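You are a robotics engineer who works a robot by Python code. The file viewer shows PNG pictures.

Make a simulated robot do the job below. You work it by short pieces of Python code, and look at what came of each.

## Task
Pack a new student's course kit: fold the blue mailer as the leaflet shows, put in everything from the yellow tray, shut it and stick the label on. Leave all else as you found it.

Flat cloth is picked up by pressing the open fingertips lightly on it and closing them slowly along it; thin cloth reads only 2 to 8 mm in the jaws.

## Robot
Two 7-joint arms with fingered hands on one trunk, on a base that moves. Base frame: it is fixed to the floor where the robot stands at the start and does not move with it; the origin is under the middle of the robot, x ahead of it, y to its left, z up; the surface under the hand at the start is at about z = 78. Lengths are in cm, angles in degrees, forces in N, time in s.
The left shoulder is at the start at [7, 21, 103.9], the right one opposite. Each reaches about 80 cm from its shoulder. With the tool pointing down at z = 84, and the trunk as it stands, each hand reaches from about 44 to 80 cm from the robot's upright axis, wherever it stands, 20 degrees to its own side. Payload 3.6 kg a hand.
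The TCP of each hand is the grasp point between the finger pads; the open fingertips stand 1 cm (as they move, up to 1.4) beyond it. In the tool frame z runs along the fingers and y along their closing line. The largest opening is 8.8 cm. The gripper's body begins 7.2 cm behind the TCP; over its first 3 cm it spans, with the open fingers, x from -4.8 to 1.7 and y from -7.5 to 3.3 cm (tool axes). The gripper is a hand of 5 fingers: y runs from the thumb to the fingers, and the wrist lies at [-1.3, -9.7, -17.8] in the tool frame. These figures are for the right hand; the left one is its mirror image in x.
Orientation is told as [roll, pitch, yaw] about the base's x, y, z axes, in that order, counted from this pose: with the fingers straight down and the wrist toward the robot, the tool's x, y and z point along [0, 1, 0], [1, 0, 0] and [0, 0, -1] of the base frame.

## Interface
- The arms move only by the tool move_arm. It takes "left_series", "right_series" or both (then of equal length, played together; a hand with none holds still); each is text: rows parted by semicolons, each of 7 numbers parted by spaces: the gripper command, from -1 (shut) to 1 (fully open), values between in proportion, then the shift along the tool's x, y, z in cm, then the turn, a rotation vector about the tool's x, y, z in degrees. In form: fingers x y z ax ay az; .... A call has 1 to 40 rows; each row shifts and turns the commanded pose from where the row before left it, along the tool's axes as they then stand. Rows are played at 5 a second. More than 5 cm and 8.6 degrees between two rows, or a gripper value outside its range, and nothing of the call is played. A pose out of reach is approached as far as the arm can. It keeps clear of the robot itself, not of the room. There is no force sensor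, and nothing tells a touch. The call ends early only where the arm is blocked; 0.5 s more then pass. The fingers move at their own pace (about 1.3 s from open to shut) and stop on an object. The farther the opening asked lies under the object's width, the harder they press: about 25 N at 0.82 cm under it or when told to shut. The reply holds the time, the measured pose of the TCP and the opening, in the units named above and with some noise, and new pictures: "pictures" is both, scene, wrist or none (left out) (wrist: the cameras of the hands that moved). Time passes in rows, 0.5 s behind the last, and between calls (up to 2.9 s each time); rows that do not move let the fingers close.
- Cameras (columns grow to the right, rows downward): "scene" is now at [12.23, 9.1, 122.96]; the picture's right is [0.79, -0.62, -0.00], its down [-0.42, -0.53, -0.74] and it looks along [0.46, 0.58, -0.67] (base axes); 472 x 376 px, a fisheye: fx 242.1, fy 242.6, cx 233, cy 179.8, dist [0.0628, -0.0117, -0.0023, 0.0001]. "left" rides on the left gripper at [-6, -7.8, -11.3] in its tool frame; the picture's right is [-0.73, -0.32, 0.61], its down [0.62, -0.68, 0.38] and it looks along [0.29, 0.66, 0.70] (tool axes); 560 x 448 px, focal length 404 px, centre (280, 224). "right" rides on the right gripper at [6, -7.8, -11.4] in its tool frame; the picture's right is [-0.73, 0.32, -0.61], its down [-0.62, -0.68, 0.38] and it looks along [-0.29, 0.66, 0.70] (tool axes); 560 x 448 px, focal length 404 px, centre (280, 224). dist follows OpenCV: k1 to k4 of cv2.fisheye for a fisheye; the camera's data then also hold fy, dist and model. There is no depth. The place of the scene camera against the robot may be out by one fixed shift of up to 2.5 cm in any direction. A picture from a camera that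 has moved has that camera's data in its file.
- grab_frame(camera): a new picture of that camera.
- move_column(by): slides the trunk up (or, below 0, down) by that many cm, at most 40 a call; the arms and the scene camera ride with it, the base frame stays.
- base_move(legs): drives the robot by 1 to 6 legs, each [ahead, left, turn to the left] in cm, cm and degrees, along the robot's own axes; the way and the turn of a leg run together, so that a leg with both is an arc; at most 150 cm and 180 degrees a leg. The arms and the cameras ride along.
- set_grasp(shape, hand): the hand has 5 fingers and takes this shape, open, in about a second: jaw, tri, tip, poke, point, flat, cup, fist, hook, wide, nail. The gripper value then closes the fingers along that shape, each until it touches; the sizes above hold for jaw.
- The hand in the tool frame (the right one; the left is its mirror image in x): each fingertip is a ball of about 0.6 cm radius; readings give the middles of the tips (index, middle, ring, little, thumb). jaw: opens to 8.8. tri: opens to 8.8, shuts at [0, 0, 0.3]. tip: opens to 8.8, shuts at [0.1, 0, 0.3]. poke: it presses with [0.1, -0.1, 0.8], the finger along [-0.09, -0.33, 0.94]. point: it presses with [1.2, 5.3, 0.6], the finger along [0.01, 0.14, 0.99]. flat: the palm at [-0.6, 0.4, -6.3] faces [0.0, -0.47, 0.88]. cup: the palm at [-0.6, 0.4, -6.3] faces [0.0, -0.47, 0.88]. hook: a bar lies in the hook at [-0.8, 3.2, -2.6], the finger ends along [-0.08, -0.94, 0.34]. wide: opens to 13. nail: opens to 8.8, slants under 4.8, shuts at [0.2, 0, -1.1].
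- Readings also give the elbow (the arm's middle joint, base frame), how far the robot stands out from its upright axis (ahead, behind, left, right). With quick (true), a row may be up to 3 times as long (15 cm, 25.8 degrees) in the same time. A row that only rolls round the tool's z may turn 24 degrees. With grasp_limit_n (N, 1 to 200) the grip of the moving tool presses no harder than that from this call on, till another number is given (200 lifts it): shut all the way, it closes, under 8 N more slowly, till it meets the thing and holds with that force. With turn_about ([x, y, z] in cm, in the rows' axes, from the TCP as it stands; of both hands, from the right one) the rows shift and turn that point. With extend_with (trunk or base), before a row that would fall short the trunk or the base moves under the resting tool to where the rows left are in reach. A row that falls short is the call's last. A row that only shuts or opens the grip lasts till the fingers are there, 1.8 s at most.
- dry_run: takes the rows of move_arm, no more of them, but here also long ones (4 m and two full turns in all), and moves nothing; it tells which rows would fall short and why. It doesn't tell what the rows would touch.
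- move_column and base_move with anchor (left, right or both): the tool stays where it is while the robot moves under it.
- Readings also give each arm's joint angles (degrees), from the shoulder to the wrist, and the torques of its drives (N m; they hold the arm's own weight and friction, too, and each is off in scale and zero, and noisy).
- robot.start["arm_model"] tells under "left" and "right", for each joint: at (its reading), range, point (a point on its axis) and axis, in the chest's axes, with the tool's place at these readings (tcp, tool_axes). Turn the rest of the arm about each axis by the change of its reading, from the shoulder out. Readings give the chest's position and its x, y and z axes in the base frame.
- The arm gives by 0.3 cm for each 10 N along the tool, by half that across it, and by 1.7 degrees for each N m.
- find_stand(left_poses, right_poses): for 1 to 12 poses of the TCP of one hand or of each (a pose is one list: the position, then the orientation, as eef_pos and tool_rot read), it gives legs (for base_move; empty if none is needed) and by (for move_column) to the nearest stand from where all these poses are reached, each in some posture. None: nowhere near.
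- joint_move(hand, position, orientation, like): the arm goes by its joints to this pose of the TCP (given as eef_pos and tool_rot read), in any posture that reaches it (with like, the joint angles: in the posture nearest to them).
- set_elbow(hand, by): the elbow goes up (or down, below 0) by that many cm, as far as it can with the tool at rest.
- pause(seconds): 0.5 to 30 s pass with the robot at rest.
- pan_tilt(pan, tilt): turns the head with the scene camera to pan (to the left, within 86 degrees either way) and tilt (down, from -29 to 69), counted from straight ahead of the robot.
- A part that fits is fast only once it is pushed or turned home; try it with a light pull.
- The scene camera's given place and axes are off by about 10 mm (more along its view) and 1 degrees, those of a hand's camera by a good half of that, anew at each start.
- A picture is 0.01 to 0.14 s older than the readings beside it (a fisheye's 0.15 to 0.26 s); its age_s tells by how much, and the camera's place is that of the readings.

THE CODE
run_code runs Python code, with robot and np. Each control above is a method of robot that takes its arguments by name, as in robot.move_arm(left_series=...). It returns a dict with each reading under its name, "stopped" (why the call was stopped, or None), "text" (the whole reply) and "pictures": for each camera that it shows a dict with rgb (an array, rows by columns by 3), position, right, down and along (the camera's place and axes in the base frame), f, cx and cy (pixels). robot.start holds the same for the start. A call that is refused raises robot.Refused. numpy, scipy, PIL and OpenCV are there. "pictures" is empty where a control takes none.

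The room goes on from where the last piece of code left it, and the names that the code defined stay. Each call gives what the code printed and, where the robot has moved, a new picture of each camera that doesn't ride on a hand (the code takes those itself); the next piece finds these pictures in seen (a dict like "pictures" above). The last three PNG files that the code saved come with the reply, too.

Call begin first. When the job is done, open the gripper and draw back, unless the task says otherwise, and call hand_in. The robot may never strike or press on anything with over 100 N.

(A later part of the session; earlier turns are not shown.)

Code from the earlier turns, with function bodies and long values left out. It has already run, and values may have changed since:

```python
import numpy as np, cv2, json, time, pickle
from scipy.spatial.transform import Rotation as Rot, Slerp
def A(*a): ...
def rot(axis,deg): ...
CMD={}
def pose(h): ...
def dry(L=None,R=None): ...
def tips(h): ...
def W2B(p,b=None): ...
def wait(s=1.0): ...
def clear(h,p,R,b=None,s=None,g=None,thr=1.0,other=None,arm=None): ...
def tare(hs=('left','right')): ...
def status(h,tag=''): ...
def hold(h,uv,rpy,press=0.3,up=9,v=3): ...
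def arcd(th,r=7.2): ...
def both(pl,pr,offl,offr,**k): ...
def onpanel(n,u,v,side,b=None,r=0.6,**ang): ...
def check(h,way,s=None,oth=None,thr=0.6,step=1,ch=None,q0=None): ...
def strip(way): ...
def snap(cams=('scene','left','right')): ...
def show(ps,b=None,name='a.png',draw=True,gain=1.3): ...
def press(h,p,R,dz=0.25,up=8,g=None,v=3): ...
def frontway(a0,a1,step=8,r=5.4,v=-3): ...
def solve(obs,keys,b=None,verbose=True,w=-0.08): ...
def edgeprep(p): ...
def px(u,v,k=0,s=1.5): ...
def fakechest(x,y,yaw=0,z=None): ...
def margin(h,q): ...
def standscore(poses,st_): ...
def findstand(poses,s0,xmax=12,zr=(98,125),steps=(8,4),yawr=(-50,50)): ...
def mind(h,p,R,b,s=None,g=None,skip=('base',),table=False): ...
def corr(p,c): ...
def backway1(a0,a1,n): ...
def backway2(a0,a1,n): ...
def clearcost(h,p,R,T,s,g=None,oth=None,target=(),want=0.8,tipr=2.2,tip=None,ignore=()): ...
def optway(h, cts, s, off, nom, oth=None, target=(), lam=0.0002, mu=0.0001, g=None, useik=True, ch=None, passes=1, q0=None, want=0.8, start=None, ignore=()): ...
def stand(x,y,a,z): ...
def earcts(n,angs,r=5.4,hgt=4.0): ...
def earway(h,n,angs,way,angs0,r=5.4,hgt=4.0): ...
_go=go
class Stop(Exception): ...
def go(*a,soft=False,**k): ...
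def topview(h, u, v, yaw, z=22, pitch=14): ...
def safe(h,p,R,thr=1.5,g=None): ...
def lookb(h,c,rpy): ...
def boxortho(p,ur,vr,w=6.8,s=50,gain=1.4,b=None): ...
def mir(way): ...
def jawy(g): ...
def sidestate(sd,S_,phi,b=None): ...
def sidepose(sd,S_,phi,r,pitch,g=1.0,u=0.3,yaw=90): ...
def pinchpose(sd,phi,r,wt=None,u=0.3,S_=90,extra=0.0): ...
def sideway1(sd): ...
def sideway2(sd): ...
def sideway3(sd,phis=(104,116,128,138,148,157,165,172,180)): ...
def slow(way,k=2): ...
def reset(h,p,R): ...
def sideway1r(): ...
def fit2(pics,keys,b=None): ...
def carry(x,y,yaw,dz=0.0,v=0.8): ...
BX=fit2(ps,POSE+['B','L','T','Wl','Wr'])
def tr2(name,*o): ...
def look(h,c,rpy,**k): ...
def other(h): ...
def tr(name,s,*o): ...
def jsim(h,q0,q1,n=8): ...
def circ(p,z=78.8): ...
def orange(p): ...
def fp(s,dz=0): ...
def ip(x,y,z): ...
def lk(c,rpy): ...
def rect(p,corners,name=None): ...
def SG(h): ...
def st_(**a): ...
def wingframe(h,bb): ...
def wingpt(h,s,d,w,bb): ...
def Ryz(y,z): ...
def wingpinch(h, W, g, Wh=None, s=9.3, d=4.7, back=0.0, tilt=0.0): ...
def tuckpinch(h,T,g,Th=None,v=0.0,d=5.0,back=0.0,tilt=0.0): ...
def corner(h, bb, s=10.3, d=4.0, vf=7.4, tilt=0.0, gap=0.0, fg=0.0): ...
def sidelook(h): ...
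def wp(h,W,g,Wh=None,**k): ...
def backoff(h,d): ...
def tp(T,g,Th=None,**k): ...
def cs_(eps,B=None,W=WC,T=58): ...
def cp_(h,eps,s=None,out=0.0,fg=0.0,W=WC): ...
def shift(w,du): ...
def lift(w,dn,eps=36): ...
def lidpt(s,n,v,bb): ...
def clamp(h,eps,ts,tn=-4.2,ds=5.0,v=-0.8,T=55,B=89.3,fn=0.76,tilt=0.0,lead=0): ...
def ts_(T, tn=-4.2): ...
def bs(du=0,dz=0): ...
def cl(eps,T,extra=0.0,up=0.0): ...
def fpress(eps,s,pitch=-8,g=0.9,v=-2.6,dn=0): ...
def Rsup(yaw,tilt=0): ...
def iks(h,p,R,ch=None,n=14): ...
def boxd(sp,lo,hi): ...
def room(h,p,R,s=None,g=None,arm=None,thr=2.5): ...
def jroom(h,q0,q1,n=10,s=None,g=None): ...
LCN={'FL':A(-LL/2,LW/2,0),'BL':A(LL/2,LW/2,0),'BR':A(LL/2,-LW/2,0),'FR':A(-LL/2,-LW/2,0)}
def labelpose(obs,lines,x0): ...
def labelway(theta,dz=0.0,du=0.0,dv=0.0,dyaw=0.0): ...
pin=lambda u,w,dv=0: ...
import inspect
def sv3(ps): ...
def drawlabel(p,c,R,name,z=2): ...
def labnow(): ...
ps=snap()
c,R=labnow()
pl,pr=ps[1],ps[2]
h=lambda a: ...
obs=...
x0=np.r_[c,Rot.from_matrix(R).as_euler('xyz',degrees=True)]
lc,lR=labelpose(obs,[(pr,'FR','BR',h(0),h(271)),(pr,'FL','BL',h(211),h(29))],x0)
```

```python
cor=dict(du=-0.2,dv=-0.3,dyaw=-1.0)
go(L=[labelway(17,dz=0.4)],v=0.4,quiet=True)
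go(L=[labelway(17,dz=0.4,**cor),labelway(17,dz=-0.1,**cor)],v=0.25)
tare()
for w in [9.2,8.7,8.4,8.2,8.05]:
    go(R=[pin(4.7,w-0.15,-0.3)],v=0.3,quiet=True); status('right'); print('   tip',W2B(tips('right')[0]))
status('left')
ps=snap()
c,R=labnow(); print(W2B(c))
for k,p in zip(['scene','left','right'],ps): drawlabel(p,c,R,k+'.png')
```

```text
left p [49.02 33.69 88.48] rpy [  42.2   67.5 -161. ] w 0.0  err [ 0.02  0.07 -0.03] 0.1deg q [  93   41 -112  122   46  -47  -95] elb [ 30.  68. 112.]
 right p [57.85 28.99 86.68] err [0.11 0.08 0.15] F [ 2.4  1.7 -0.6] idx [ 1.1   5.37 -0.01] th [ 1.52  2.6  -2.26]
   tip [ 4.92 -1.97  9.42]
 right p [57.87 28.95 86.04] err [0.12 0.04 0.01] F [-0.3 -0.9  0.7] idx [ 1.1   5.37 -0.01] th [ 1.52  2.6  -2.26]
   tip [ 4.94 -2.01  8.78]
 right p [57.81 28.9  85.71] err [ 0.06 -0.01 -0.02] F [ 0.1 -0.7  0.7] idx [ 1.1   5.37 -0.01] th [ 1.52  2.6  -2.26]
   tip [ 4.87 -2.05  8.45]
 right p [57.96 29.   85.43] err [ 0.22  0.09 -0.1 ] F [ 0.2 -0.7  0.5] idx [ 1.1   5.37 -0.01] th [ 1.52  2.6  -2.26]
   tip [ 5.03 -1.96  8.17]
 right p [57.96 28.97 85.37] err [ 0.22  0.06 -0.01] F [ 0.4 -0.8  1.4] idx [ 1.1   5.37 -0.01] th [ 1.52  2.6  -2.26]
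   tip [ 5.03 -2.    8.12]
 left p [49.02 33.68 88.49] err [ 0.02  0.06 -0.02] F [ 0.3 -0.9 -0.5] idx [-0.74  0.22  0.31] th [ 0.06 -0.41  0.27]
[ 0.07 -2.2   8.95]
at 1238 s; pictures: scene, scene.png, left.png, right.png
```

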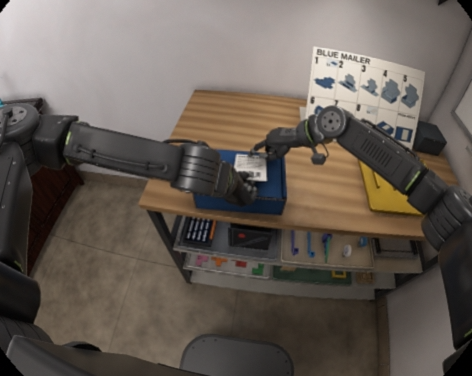

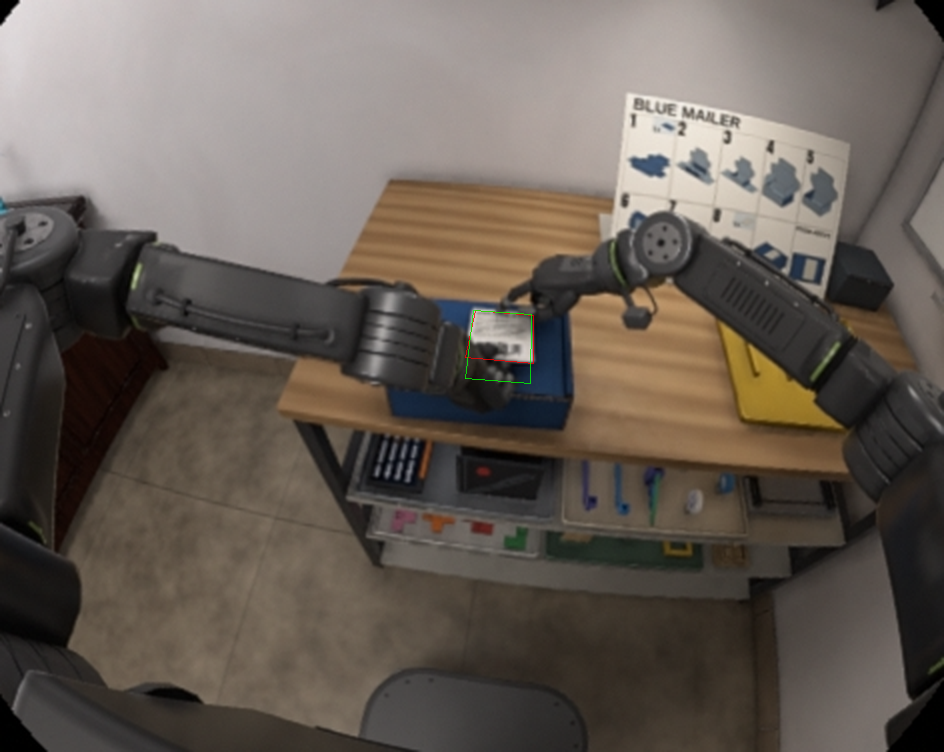

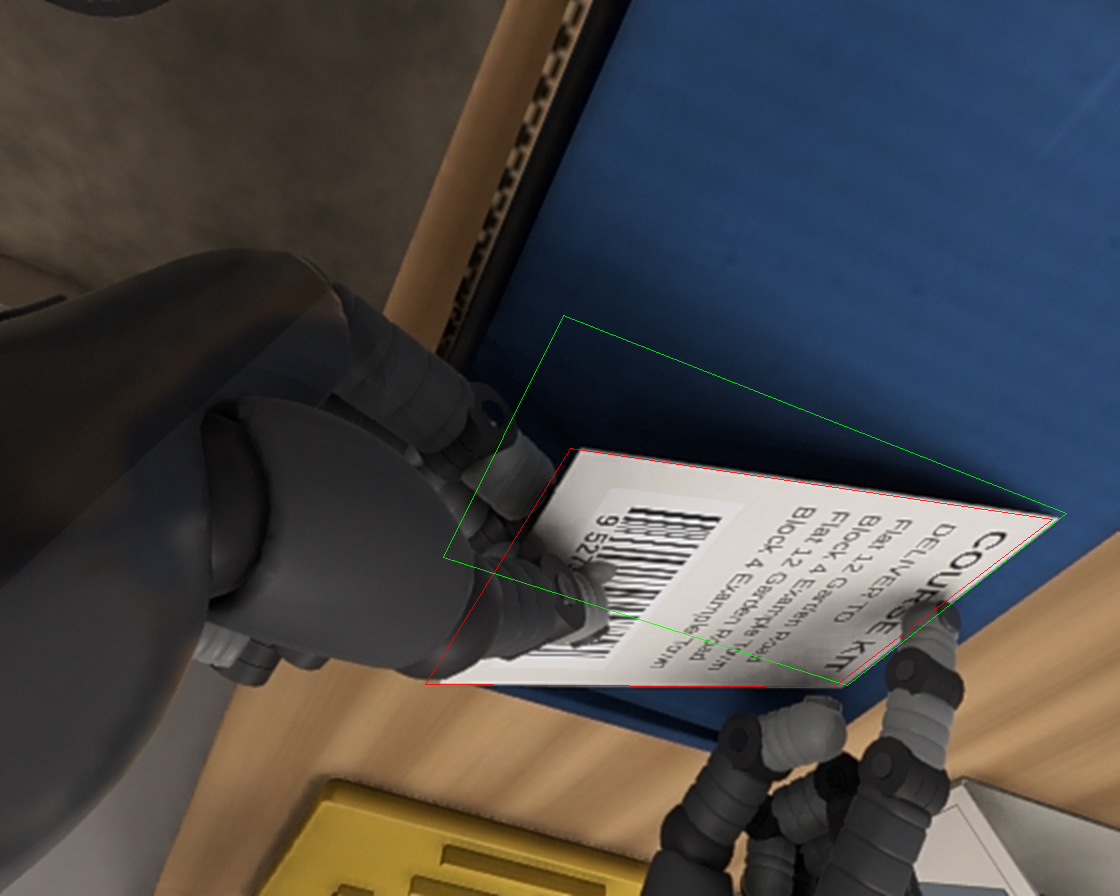

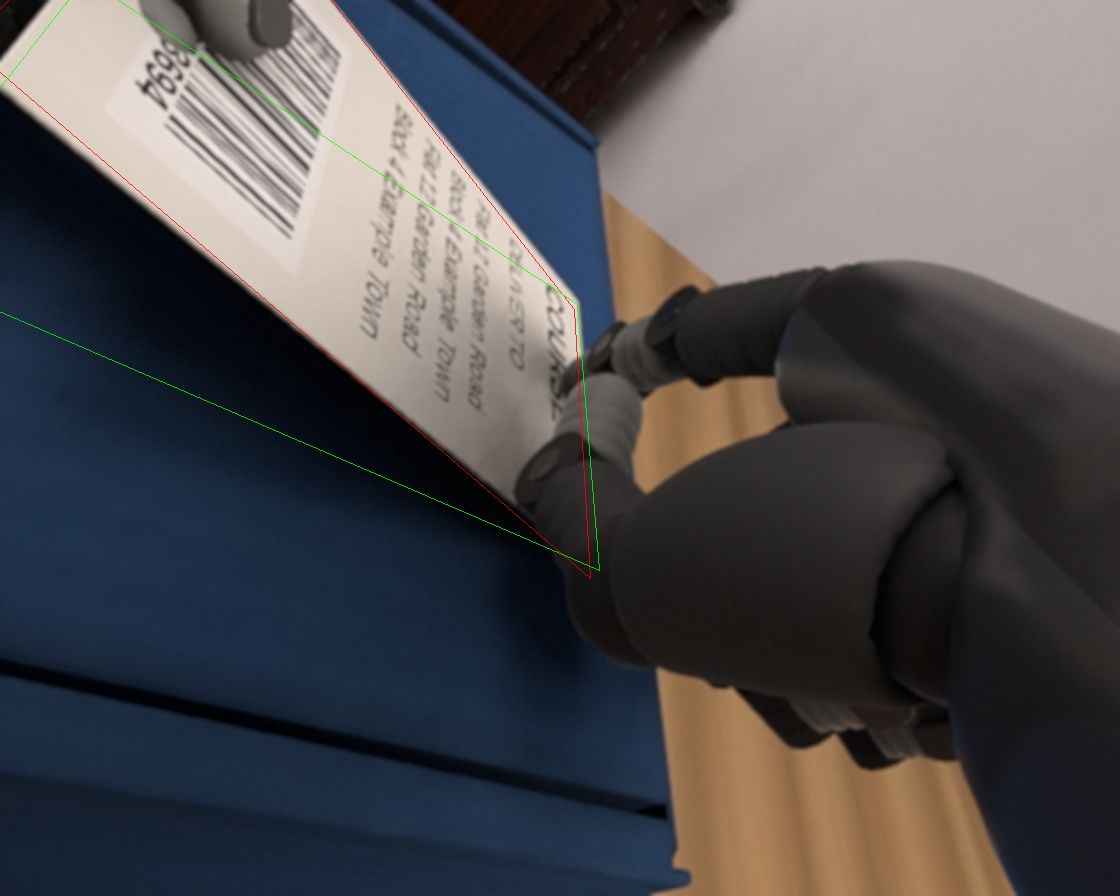

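```python
p0,R0=CMD['left'][0].copy(),CMD['left'][1].copy()
print(p0, labelway(17,dz=-0.1,**cor)[0])
ub=rot([0,0,1],BX['yaw'])[:,0]
for g in [-1,-0.8,-0.7]:
  for du,dz in [(0,0),(0,0.2),(-1,0),(-1.5,-0.2),(-2,-0.4),(-3,-0.6),(-4,-0.6),(-6,0)]:
    print(g,du,dz,clear('left',p0+ub*du+A(0,0,dz),R0,BX,'tri',g,2.0))
```

```text
[49.   33.62 88.51] [49.   33.62 88.51]
-1 0 0 {'F': 'middle 0.8', 'L': 'middle 0.9', 'T': 'middle 1.0'}
-1 0 0.2 {'F': 'middle 1.0', 'L': 'middle 1.1', 'T': 'middle 1.2'}
-1 -1 0 {'F': 'middle 1.0', 'L': 'middle 1.2', 'T': 'middle 1.2'}
-1 -1.5 -0.2 {'F': 'middle 1.0', 'L': 'middle 1.1', 'T': 'middle 1.2'}
-1 -2 -0.4 {'F': 'middle 0.9', 'L': 'middle 1.1', 'T': 'middle 1.1'}
-1 -3 -0.6 {'F': 'index 1.1', 'L': 'index 1.1', 'T': 'index 1.2'}
-1 -4 -0.6 {'F': 'index 1.2', 'L': 'index 1.4', 'T': 'index 1.5'}
-1 -6 0 {}
-0.8 0 0 {'F': 'middle 0.6', 'L': 'middle 0.7', 'T': 'middle 0.8'}
-0.8 0 0.2 {'F': 'middle 0.8', 'L': 'middle 0.9', 'T': 'middle 1.0'}
-0.8 -1 0 {'F': 'middle 0.8', 'L': 'middle 0.9', 'T': 'middle 1.0'}
-0.8 -1.5 -0.2 {'F': 'middle 0.7', 'L': 'middle 0.8', 'T': 'middle 0.9'}
-0.8 -2 -0.4 {'F': 'middle 0.6', 'L': 'middle 0.9', 'T': 'middle 0.9'}
-0.8 -3 -0.6 {'F': 'index 0.7', 'L': 'index 0.7', 'T': 'index 0.8'}
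-0.8 -4 -0.6 {'F': 'index 0.9', 'L': 'index 1.2', 'T': 'index 1.2'}
-0.8 -6 0 {}
-0.7 0 0 {'F': 'middle 0.5', 'L': 'middle 0.6', 'T': 'middle 0.7'}
-0.7 0 0.2 {'F': 'middle 0.7', 'L': 'middle 0.8', 'T': 'middle 0.9'}
-0.7 -1 0 {'F': 'middle 0.7', 'L': 'middle 0.7', 'T': 'middle 0.8'}
-0.7 -1.5 -0.2 {'F': 'middle 0.6', 'L': 'middle 0.7', 'T': 'middle 0.7'}
-0.7 -2 -0.4 {'F': 'middle 0.5', 'L': 'index 0.7', 'T': 'index 0.8'}
-0.7 -3 -0.6 {'F': 'index 0.5', 'L': 'index 0.6', 'T': 'index 0.6'}
-0.7 -4 -0.6 {'F': 'index 0.7', 'L': 'index 1.1', 'T': 'index 1.1'}
-0.7 -6 0 {}
at 1238 s; pictures: none, as the robot has not moved
```

```python
go(R=[pin(4.7,7.72,-0.3)],v=0.2,quiet=True); status('right'); print('   tip',W2B(tips('right')[0]))
go(L=[(p0+A(0,0,0.15),R0,-0.75)],v=0.2); wait(0.5)
status('left'); status('right')
ps=snap()
for k,p in zip(['scene','left','right'],ps): drawlabel(p,c,R,k+'.png')
```

```text
right p [57.94 28.93 85.25] err [0.2  0.01 0.05] F [2.6 1.  1.7] idx [ 1.23  5.3  -0.09] th [ 1.52  2.6  -2.26]
   tip [ 5.36 -9.47  2.14]
left p [49.07 33.64 88.56] rpy [  42.2   67.5 -161. ] w 0.0  err [ 0.08  0.02 -0.1 ] 172.1deg q [  93   41 -112  122   47  -47  -96] elb [ 29.  68. 113.]
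 left p [49.06 33.6  88.58] err [ 0.06 -0.02 -0.08] F [ 0.7 -1.2 -0.6] idx [-0.73  1.13  0.25] th [ 0.01 -1.38  0.29]
 right p [57.92 28.89 85.3 ] err [ 0.17 -0.03  0.1 ] F [ 1.3 -0.3  3.1] idx [ 1.26  5.33 -0.03] th [ 1.52  2.6  -2.26]
at 1240 s; pictures: scene, scene.png, left.png, right.png
```

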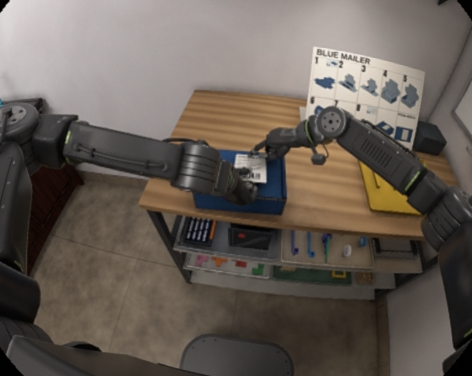

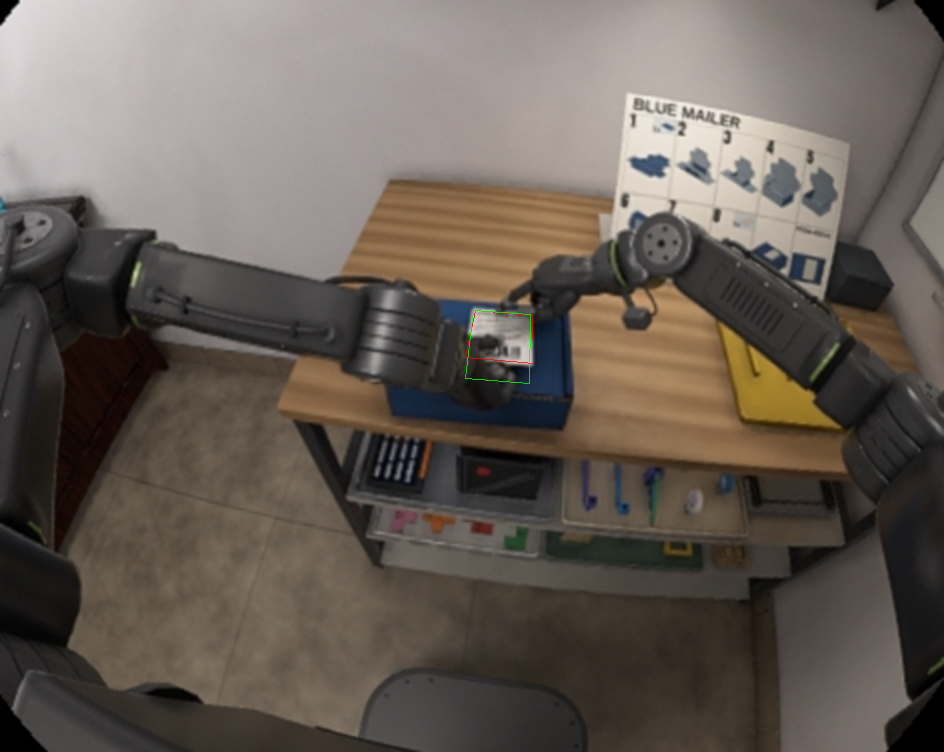

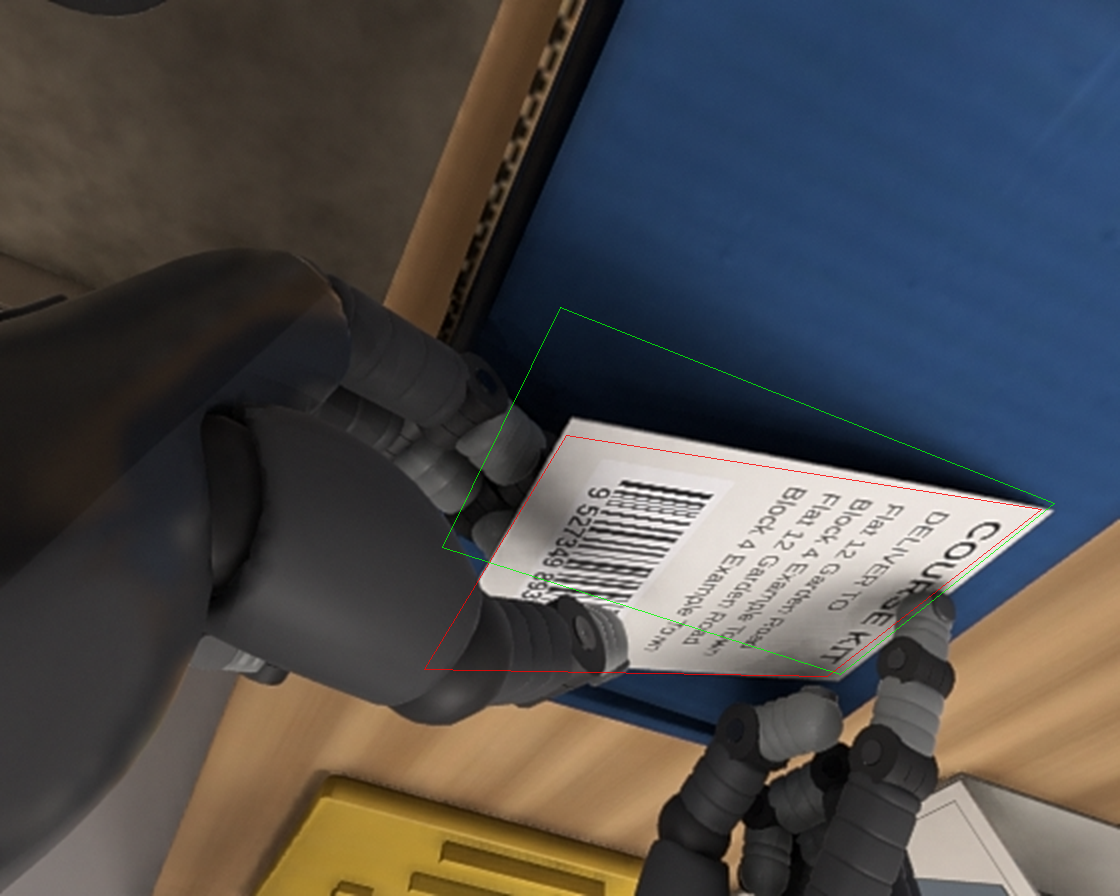

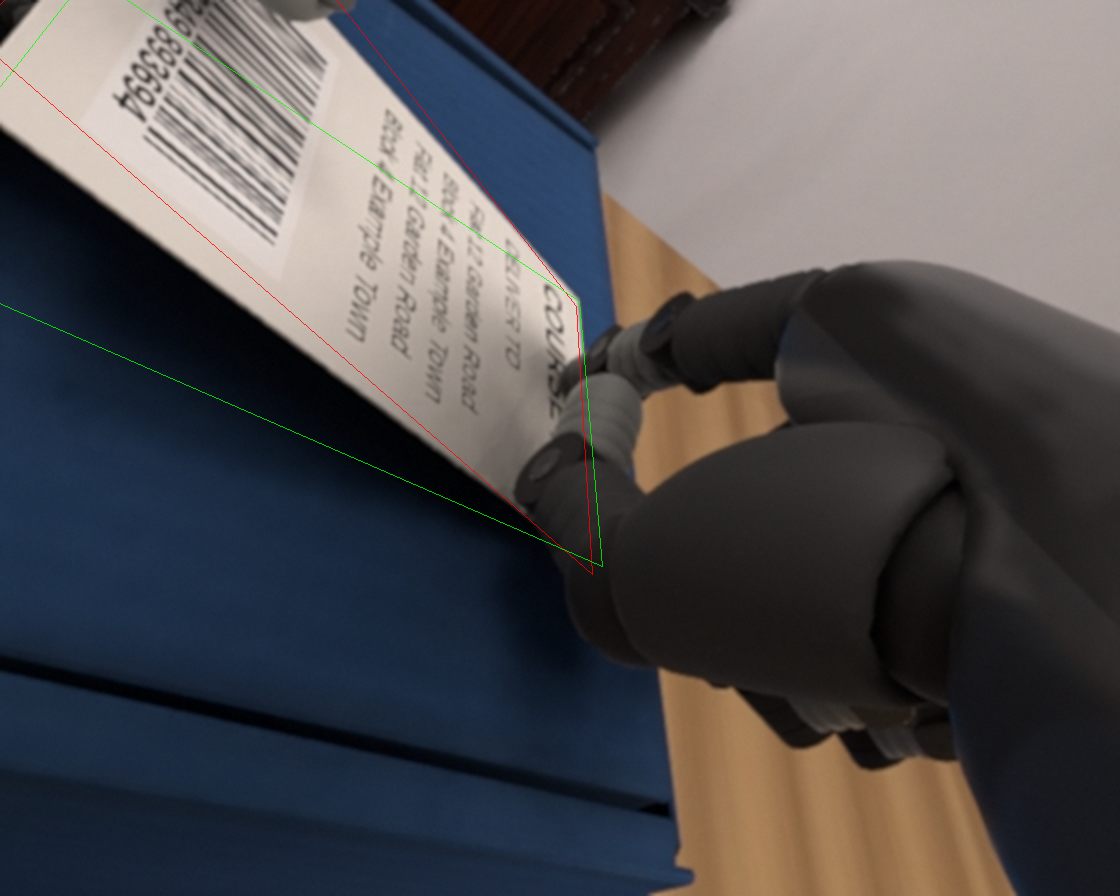

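```python
Lp0,LR0=p0.copy(),R0.copy()
import types
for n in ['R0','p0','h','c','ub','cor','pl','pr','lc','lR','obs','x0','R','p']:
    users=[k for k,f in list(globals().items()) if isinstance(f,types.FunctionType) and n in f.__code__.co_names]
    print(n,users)
R0=np.array([[0,1,0],[1,0,0],[0,0,-1.]])
for hh in ['left','right']:
    pp,RR=pose(hh)[:2]; print(hh,pp,CMD[hh][0],np.degrees(Rot.from_matrix(RR@CMD[hh][1].T).magnitude()))
print(W2B(tips('right')[0]))
```

```text
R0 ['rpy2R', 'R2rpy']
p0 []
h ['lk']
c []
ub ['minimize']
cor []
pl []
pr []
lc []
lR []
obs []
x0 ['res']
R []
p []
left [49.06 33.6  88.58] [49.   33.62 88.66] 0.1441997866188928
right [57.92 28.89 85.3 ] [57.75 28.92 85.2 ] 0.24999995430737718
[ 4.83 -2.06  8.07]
at 1240 s; pictures: none, as the robot has not moved
```

```python
UB=rot([0,0,1],BX['yaw'])[:,0]
way=[(Lp0+UB*du+A(0,0,dz),LR0) for du,dz in [(-1,0.0),(-1.5,-0.2),(-2,-0.4),(-3,-0.5),(-4,-0.5)]]
go(L=way,v=0.25); wait(0.5)
status('left'); status('right'); print(W2B(tips('right')[0]))
ps=snap()
for k,p in zip(['scene','left','right'],ps): drawlabel(p,c,R,k+'.png')
```

```text
left p [45.23 33.47 87.96] rpy [  42.2   67.5 -160.9] w 0.96  err [ 0.23  0.12 -0.05] 0.1deg q [  91   43 -112  130   40  -52  -89] elb [ 29.  69. 111.]
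 left p [45.23 33.45 87.96] err [ 0.23  0.1  -0.05] F [ 1.2 -1.2  0. ] idx [-0.73  1.13  0.25] th [ 0.01 -1.38  0.29]
 right p [57.93 28.89 85.22] err [ 0.18 -0.03  0.02] F [ 0.6 -0.9  1.7] idx [ 1.3   5.27 -0.11] th [ 1.52  2.6  -2.26]
[ 4.76 -2.12  8.05]
at 1245 s; pictures: scene, scene.png, left.png, right.png
```

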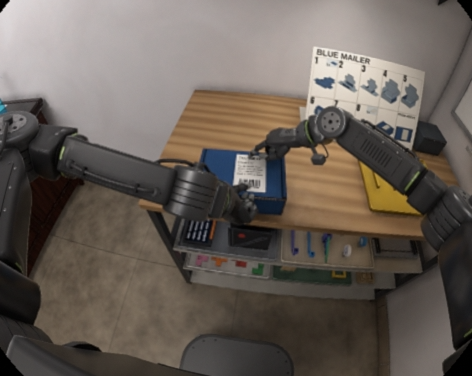

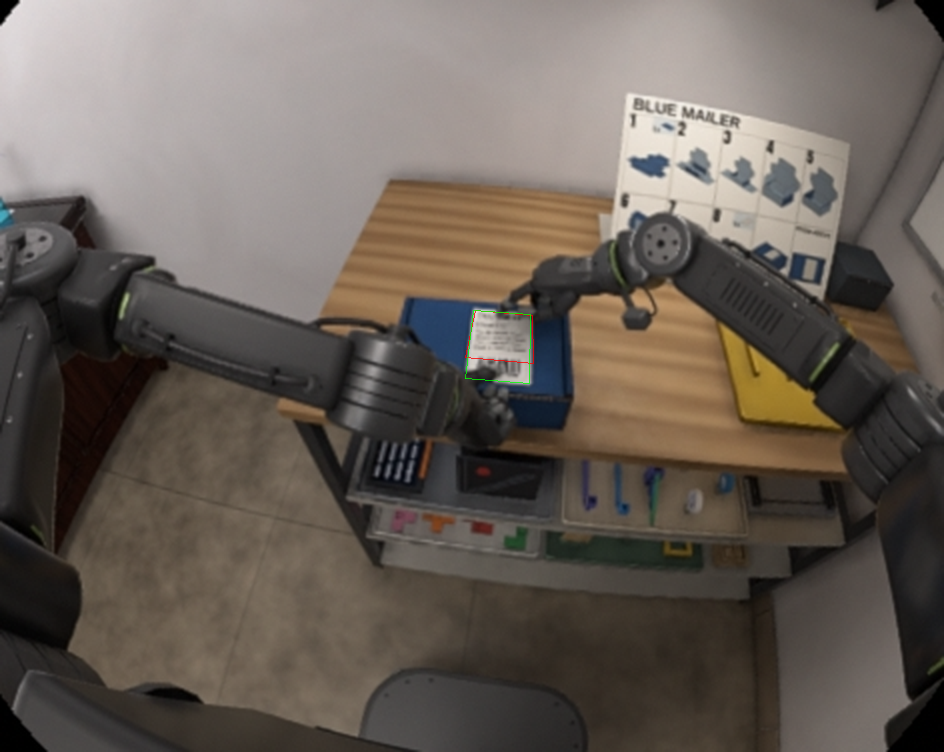

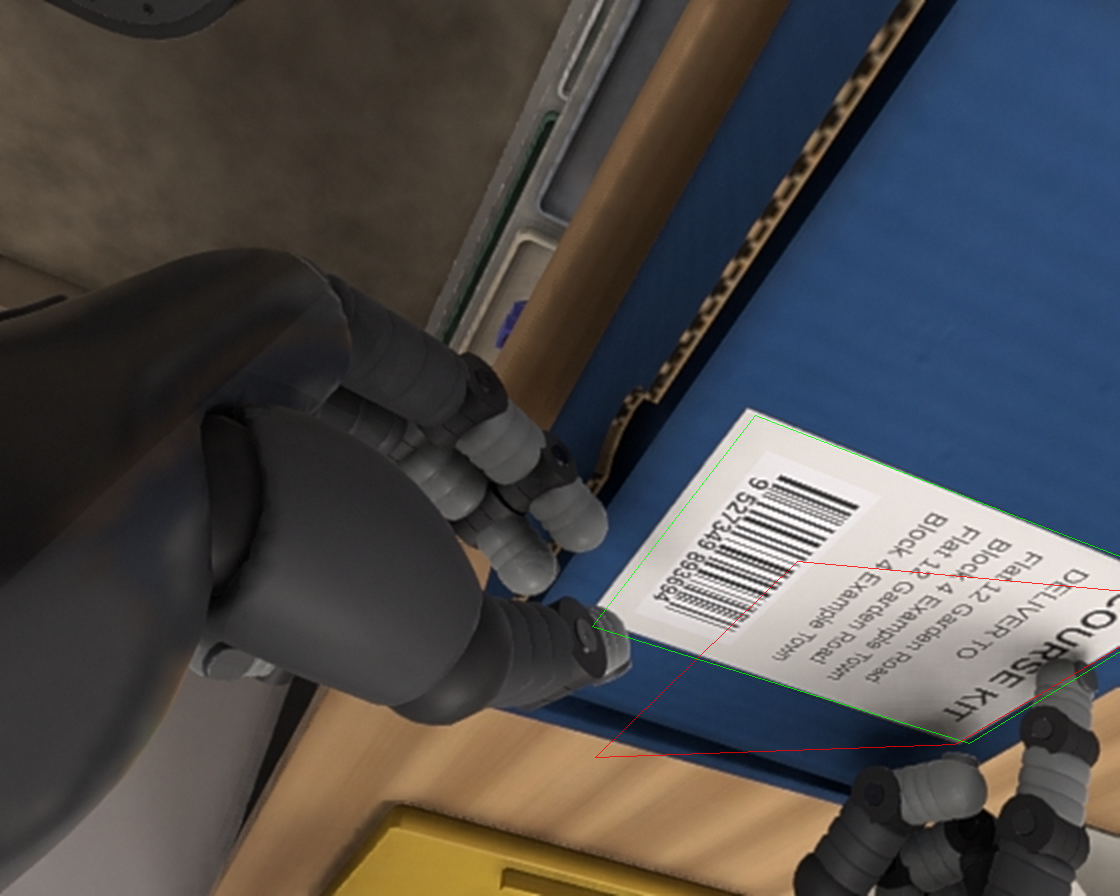

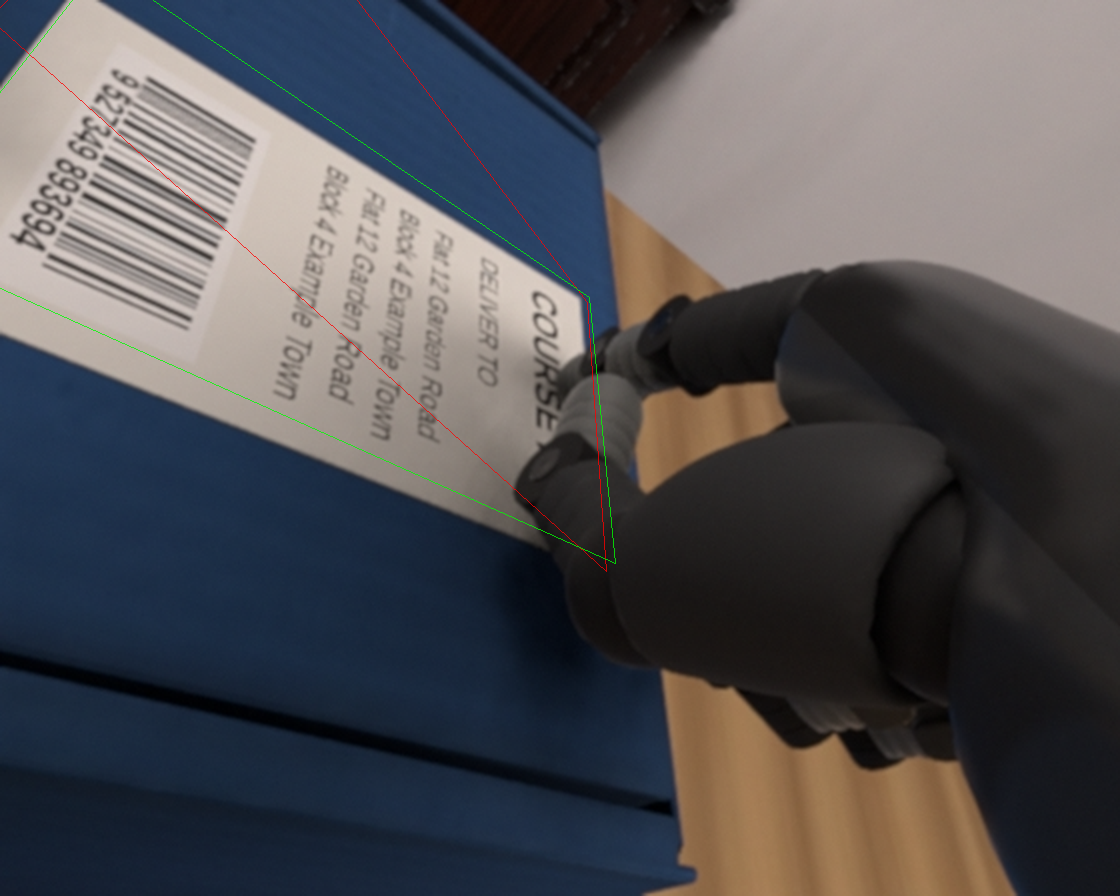

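```python
way=[(Lp0+UB*-4+A(0,1,4),LR0),(Lp0+UB*-2+A(0,12,9),LR0)]
print(dry(L=way)['text'][:200])
for w_ in way: print(clear('left',w_[0],w_[1],BX,'tri',-0.75,3.0))
go(L=way,v=1.2)
tare()
for w in [7.5,7.3,7.1]:
    go(R=[pin(4.7,w,-0.3)],v=0.2,quiet=True); status('right'); print('   tip',W2B(tips('right')[0]))
ps=snap()
for k,p in zip(['scene','left','right'],ps): drawlabel(p,c,R,k+'.png')
```

```text
every row is in reach
left fingertips at the last pose, as now bent (base frame): [[27.7, 59.8, 96.1], [27.7, 58.3, 96.5], [23.4, 57.9, 99.8], [22.9, 57.0, 100.3], [28.4, 59.7, 98.5]]
every row is in reach
left fingertips at the last pose, as now bent (base frame): [[27.7, 59.8, 96.1], [27.7, 58.3, 96.5], [23.4, 57.9, 99.8], [22.9, 57.0, 100.3], [28.4, 59.7, 98.5]]
{}
{}
left p [47.23 45.6  97.26] rpy [  42.3   67.5 -160.9] w 0.96  err [ 0.23  0.12 -0.25] 0.1deg q [ 109   68 -112  132   74  -47 -125] elb [ 18.  77. 116.]
 right p [57.84 28.89 85.02] err [ 0.1  -0.03  0.04] F [ 0.5 -1.1  2.5] idx [1.23 5.46 0.  ] th [ 1.52  2.6  -2.26]
   tip [ 4.82 -1.95  7.79]
 right p [57.91 28.99 85.  ] err [0.16 0.08 0.22] F [-2.1 -3.7  5.3] idx [1.23 5.46 0.  ] th [ 1.52  2.6  -2.26]
   tip [ 4.89 -1.85  7.79]
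 right p [57.85 28.98 84.78] err [0.1  0.07 0.2 ] F [-2.1 -3.4  7. ] idx [ 1.18  5.45 -0.01] th [ 1.52  2.6  -2.26]
   tip [ 4.88 -1.89  7.59]
at 1250 s; pictures: scene, scene.png, left.png, right.png
```

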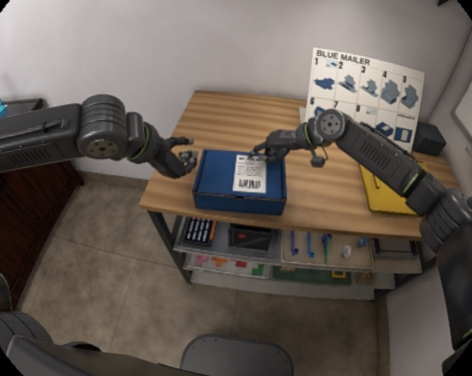

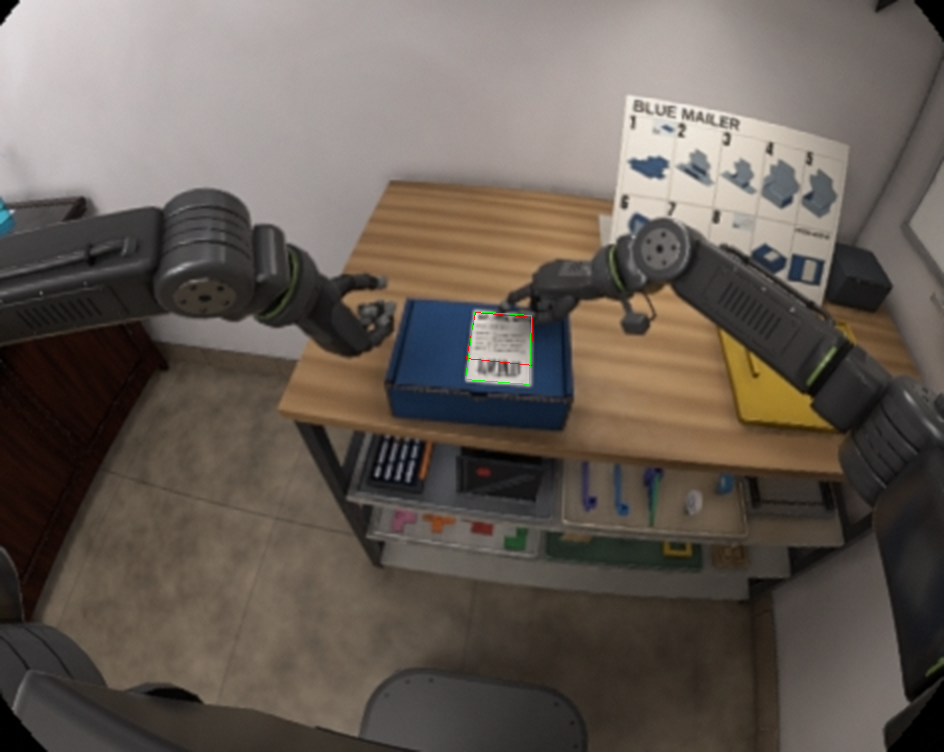

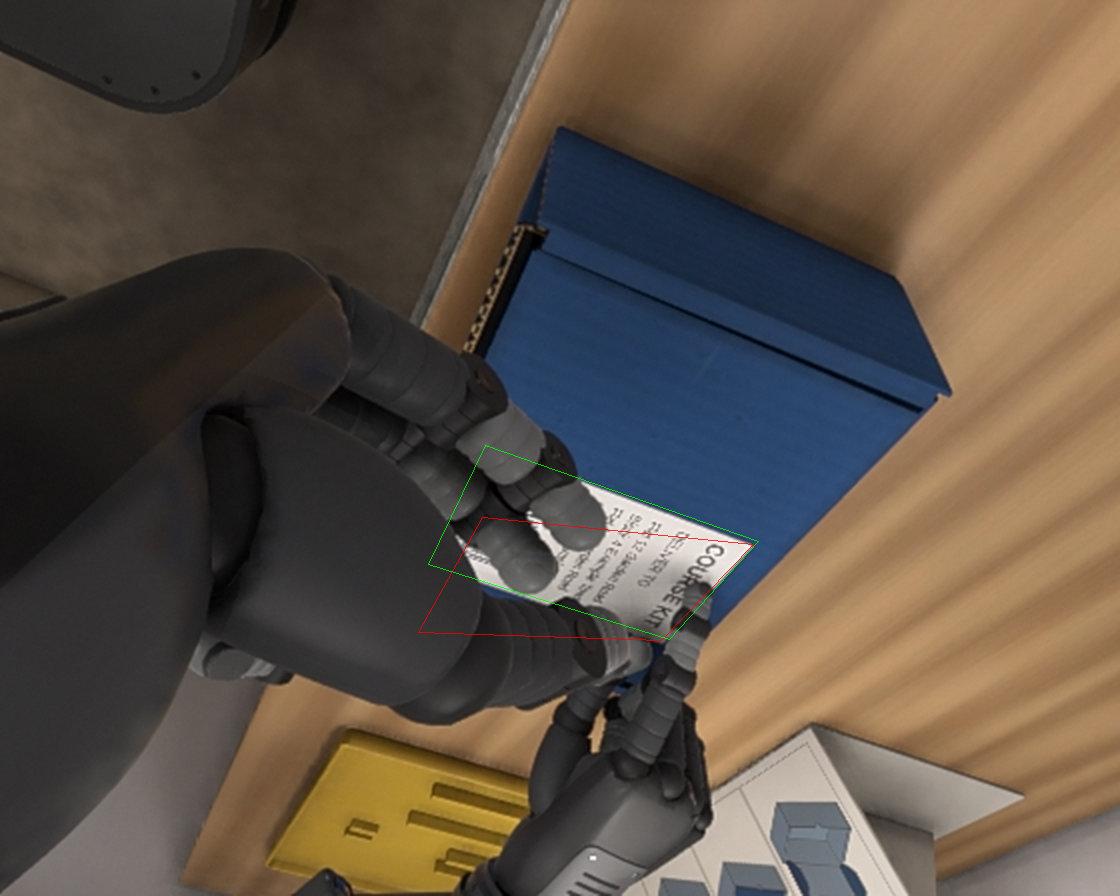

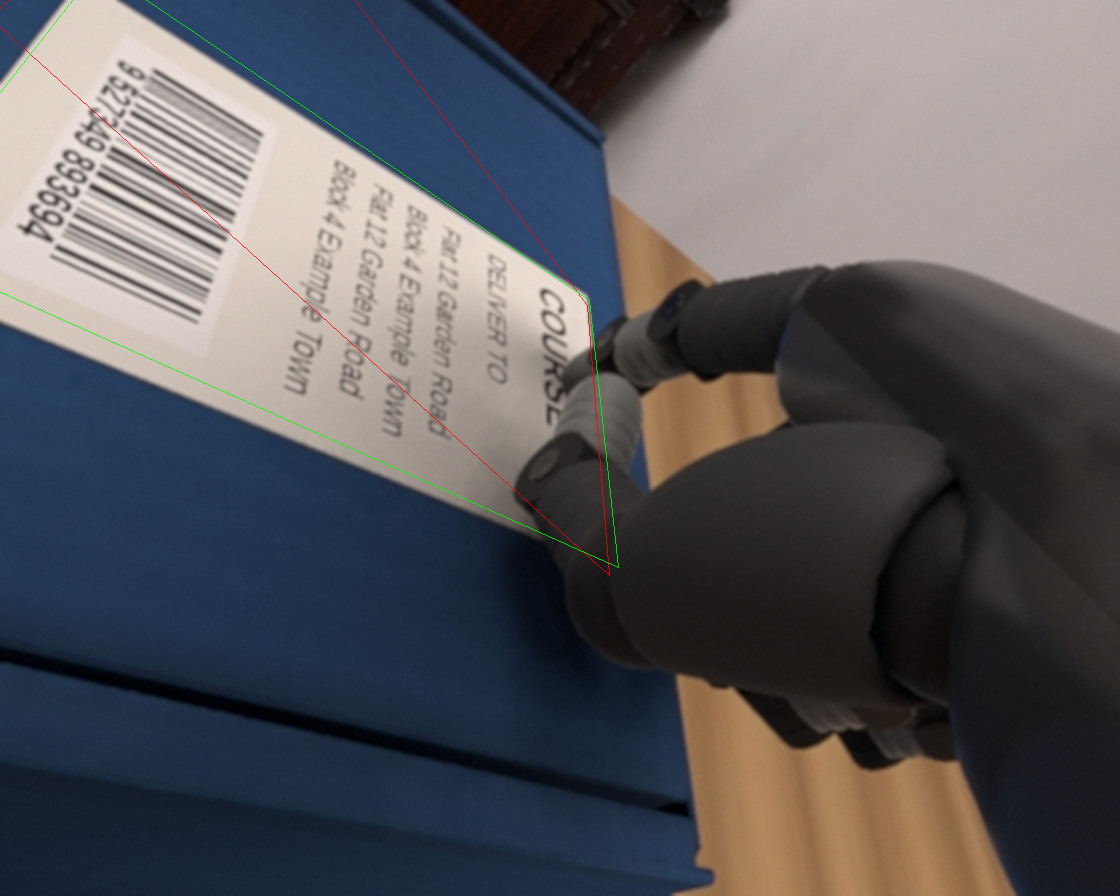

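```python
def presslabel(u,dv,ws=(7.8,7.5,7.25,7.0),fmax=9.5,dwell=1.0):
    cur=W2B(tips('right')[0])
    go(R=[pin(u-0.15,9.3,dv-0.3)],v=1.2,quiet=True)
    go(R=[pin(u-0.15,8.3,dv-0.3)],v=0.5,quiet=True)
    tare()
    for w in ws:
        go(R=[pin(u-0.15,w,dv-0.3)],v=0.25,quiet=True); status('right'); print('   tip',W2B(tips('right')[0]))
    wait(dwell)
    go(R=[pin(u-0.15,8.3,dv-0.3),pin(u-0.15,9.3,dv-0.3)],v=0.4,quiet=True)
wait(0.8)
go(R=[pin(4.7,8.3,-0.3),pin(4.7,9.3,-0.3)],v=0.4,quiet=True)
for u,dv in [(0,0),(-4.5,0),(-4.6,2.7),(-4.6,-2.7),(4.6,2.7),(4.6,-2.7)]:
    p_,R_=pin(u,7.6,dv); print(u,dv,clear('right',p_,R_,BX,'point',1,1.5), 'every row' in dry(R=[pin(u,9.3,dv),pin(u,7.0,dv)])['text'][:30])
presslabel(0,0)
ps=snap()
for k,p in zip(['scene','left','right'],ps): drawlabel(p,c,R,k+'.png')
```

```text
every row is in reach
right fingertips at the last pose, as now bent (base frame): [[37.8, 51.0, 85.3], [40.2, 44.7, 89.0], [41.5, 44.5, 89.5], [42.5, 44.5, 89.8], [37.6, 48.1, 87.1]]
0 0 {'L': 'index -0.3'} True
every row is in reach
right fingertips at the last pose, as now bent (base frame): [[33.7, 49.2, 85.3], [36.1, 42.8, 89.0], [37.4, 42.6, 89.5], [38.4, 42.7, 89.8], [33.5, 46.2, 87.1]]
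-4.5 0 {'L': 'index -0.3', 'T': 'thumb 1.5'} True
every row is in reach
right fingertips at the last pose, as now bent (base frame): [[32.4, 51.6, 85.3], [34.9, 45.2, 89.0], [36.2, 45.0, 89.5], [37.2, 45.1, 89.8], [32.3, 48.6, 87.1]]
-4.6 2.7 {'L': 'index -0.3', 'T': 'thumb 1.4'} True
every row is in reach
right fingertips at the last pose, as now bent (base frame): [[34.7, 46.7, 85.3], [37.2, 40.3, 89.0], [38.5, 40.1, 89.5], [39.5, 40.2, 89.8], [34.6, 43.7, 87.1]]
-4.6 -2.7 {'L': 'index -0.3', 'T': 'thumb 1.4', 'Pr': 'middle 1.4'} True
every row is in reach
right fingertips at the last pose, as now bent (base frame): [[40.8, 55.4, 85.3], [43.2, 49.1, 89.0], [44.6, 48.9, 89.5], [45.6, 48.9, 89.8], [40.6, 52.4, 87.1]]
4.6 2.7 {'L': 'index -0.3'} True
every row is in reach
right fingertips at the last pose, as now bent (base frame): [[43.1, 50.5, 85.3], [45.5, 44.2, 89.0], [46.8, 44.0, 89.5], [47.8, 44.0, 89.8], [42.9, 47.6, 87.1]]
4.6 -2.7 {'L': 'index -0.3', 'Pr': 'middle 1.4'} True
 right p [53.02 28.4  85.17] err [ 0.11 -0.2  -0.11] F [ 1.9  2.6 -2.2] idx [1.07 5.17 0.03] th [ 1.52  2.6  -2.26]
   tip [ 0.02 -2.43  7.83]
 right p [53.14 28.52 84.95] err [ 0.23 -0.07 -0.03] F [ 1.5  2.7 -0.5] idx [ 1.15  5.31 -0.05] th [ 1.52  2.6  -2.26]
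   tip [ 0.12 -2.17  7.72]
 right p [53.1  28.49 84.82] err [ 0.19 -0.1   0.09] F [0.5 0.6 2.1] idx [1.2  5.34 0.05] th [ 1.52  2.6  -2.26]
   tip [ 0.04 -2.13  7.51]
 right p [53.13 28.49 84.68] err [ 0.22 -0.1   0.2 ] F [1.5 1.2 4.9] idx [ 1.26  5.41 -0.13] th [ 1.52  2.6  -2.26]
   tip [ 0.03 -2.09  7.6 ]
at 1262 s; pictures: scene, scene.png, left.png, right.png
```

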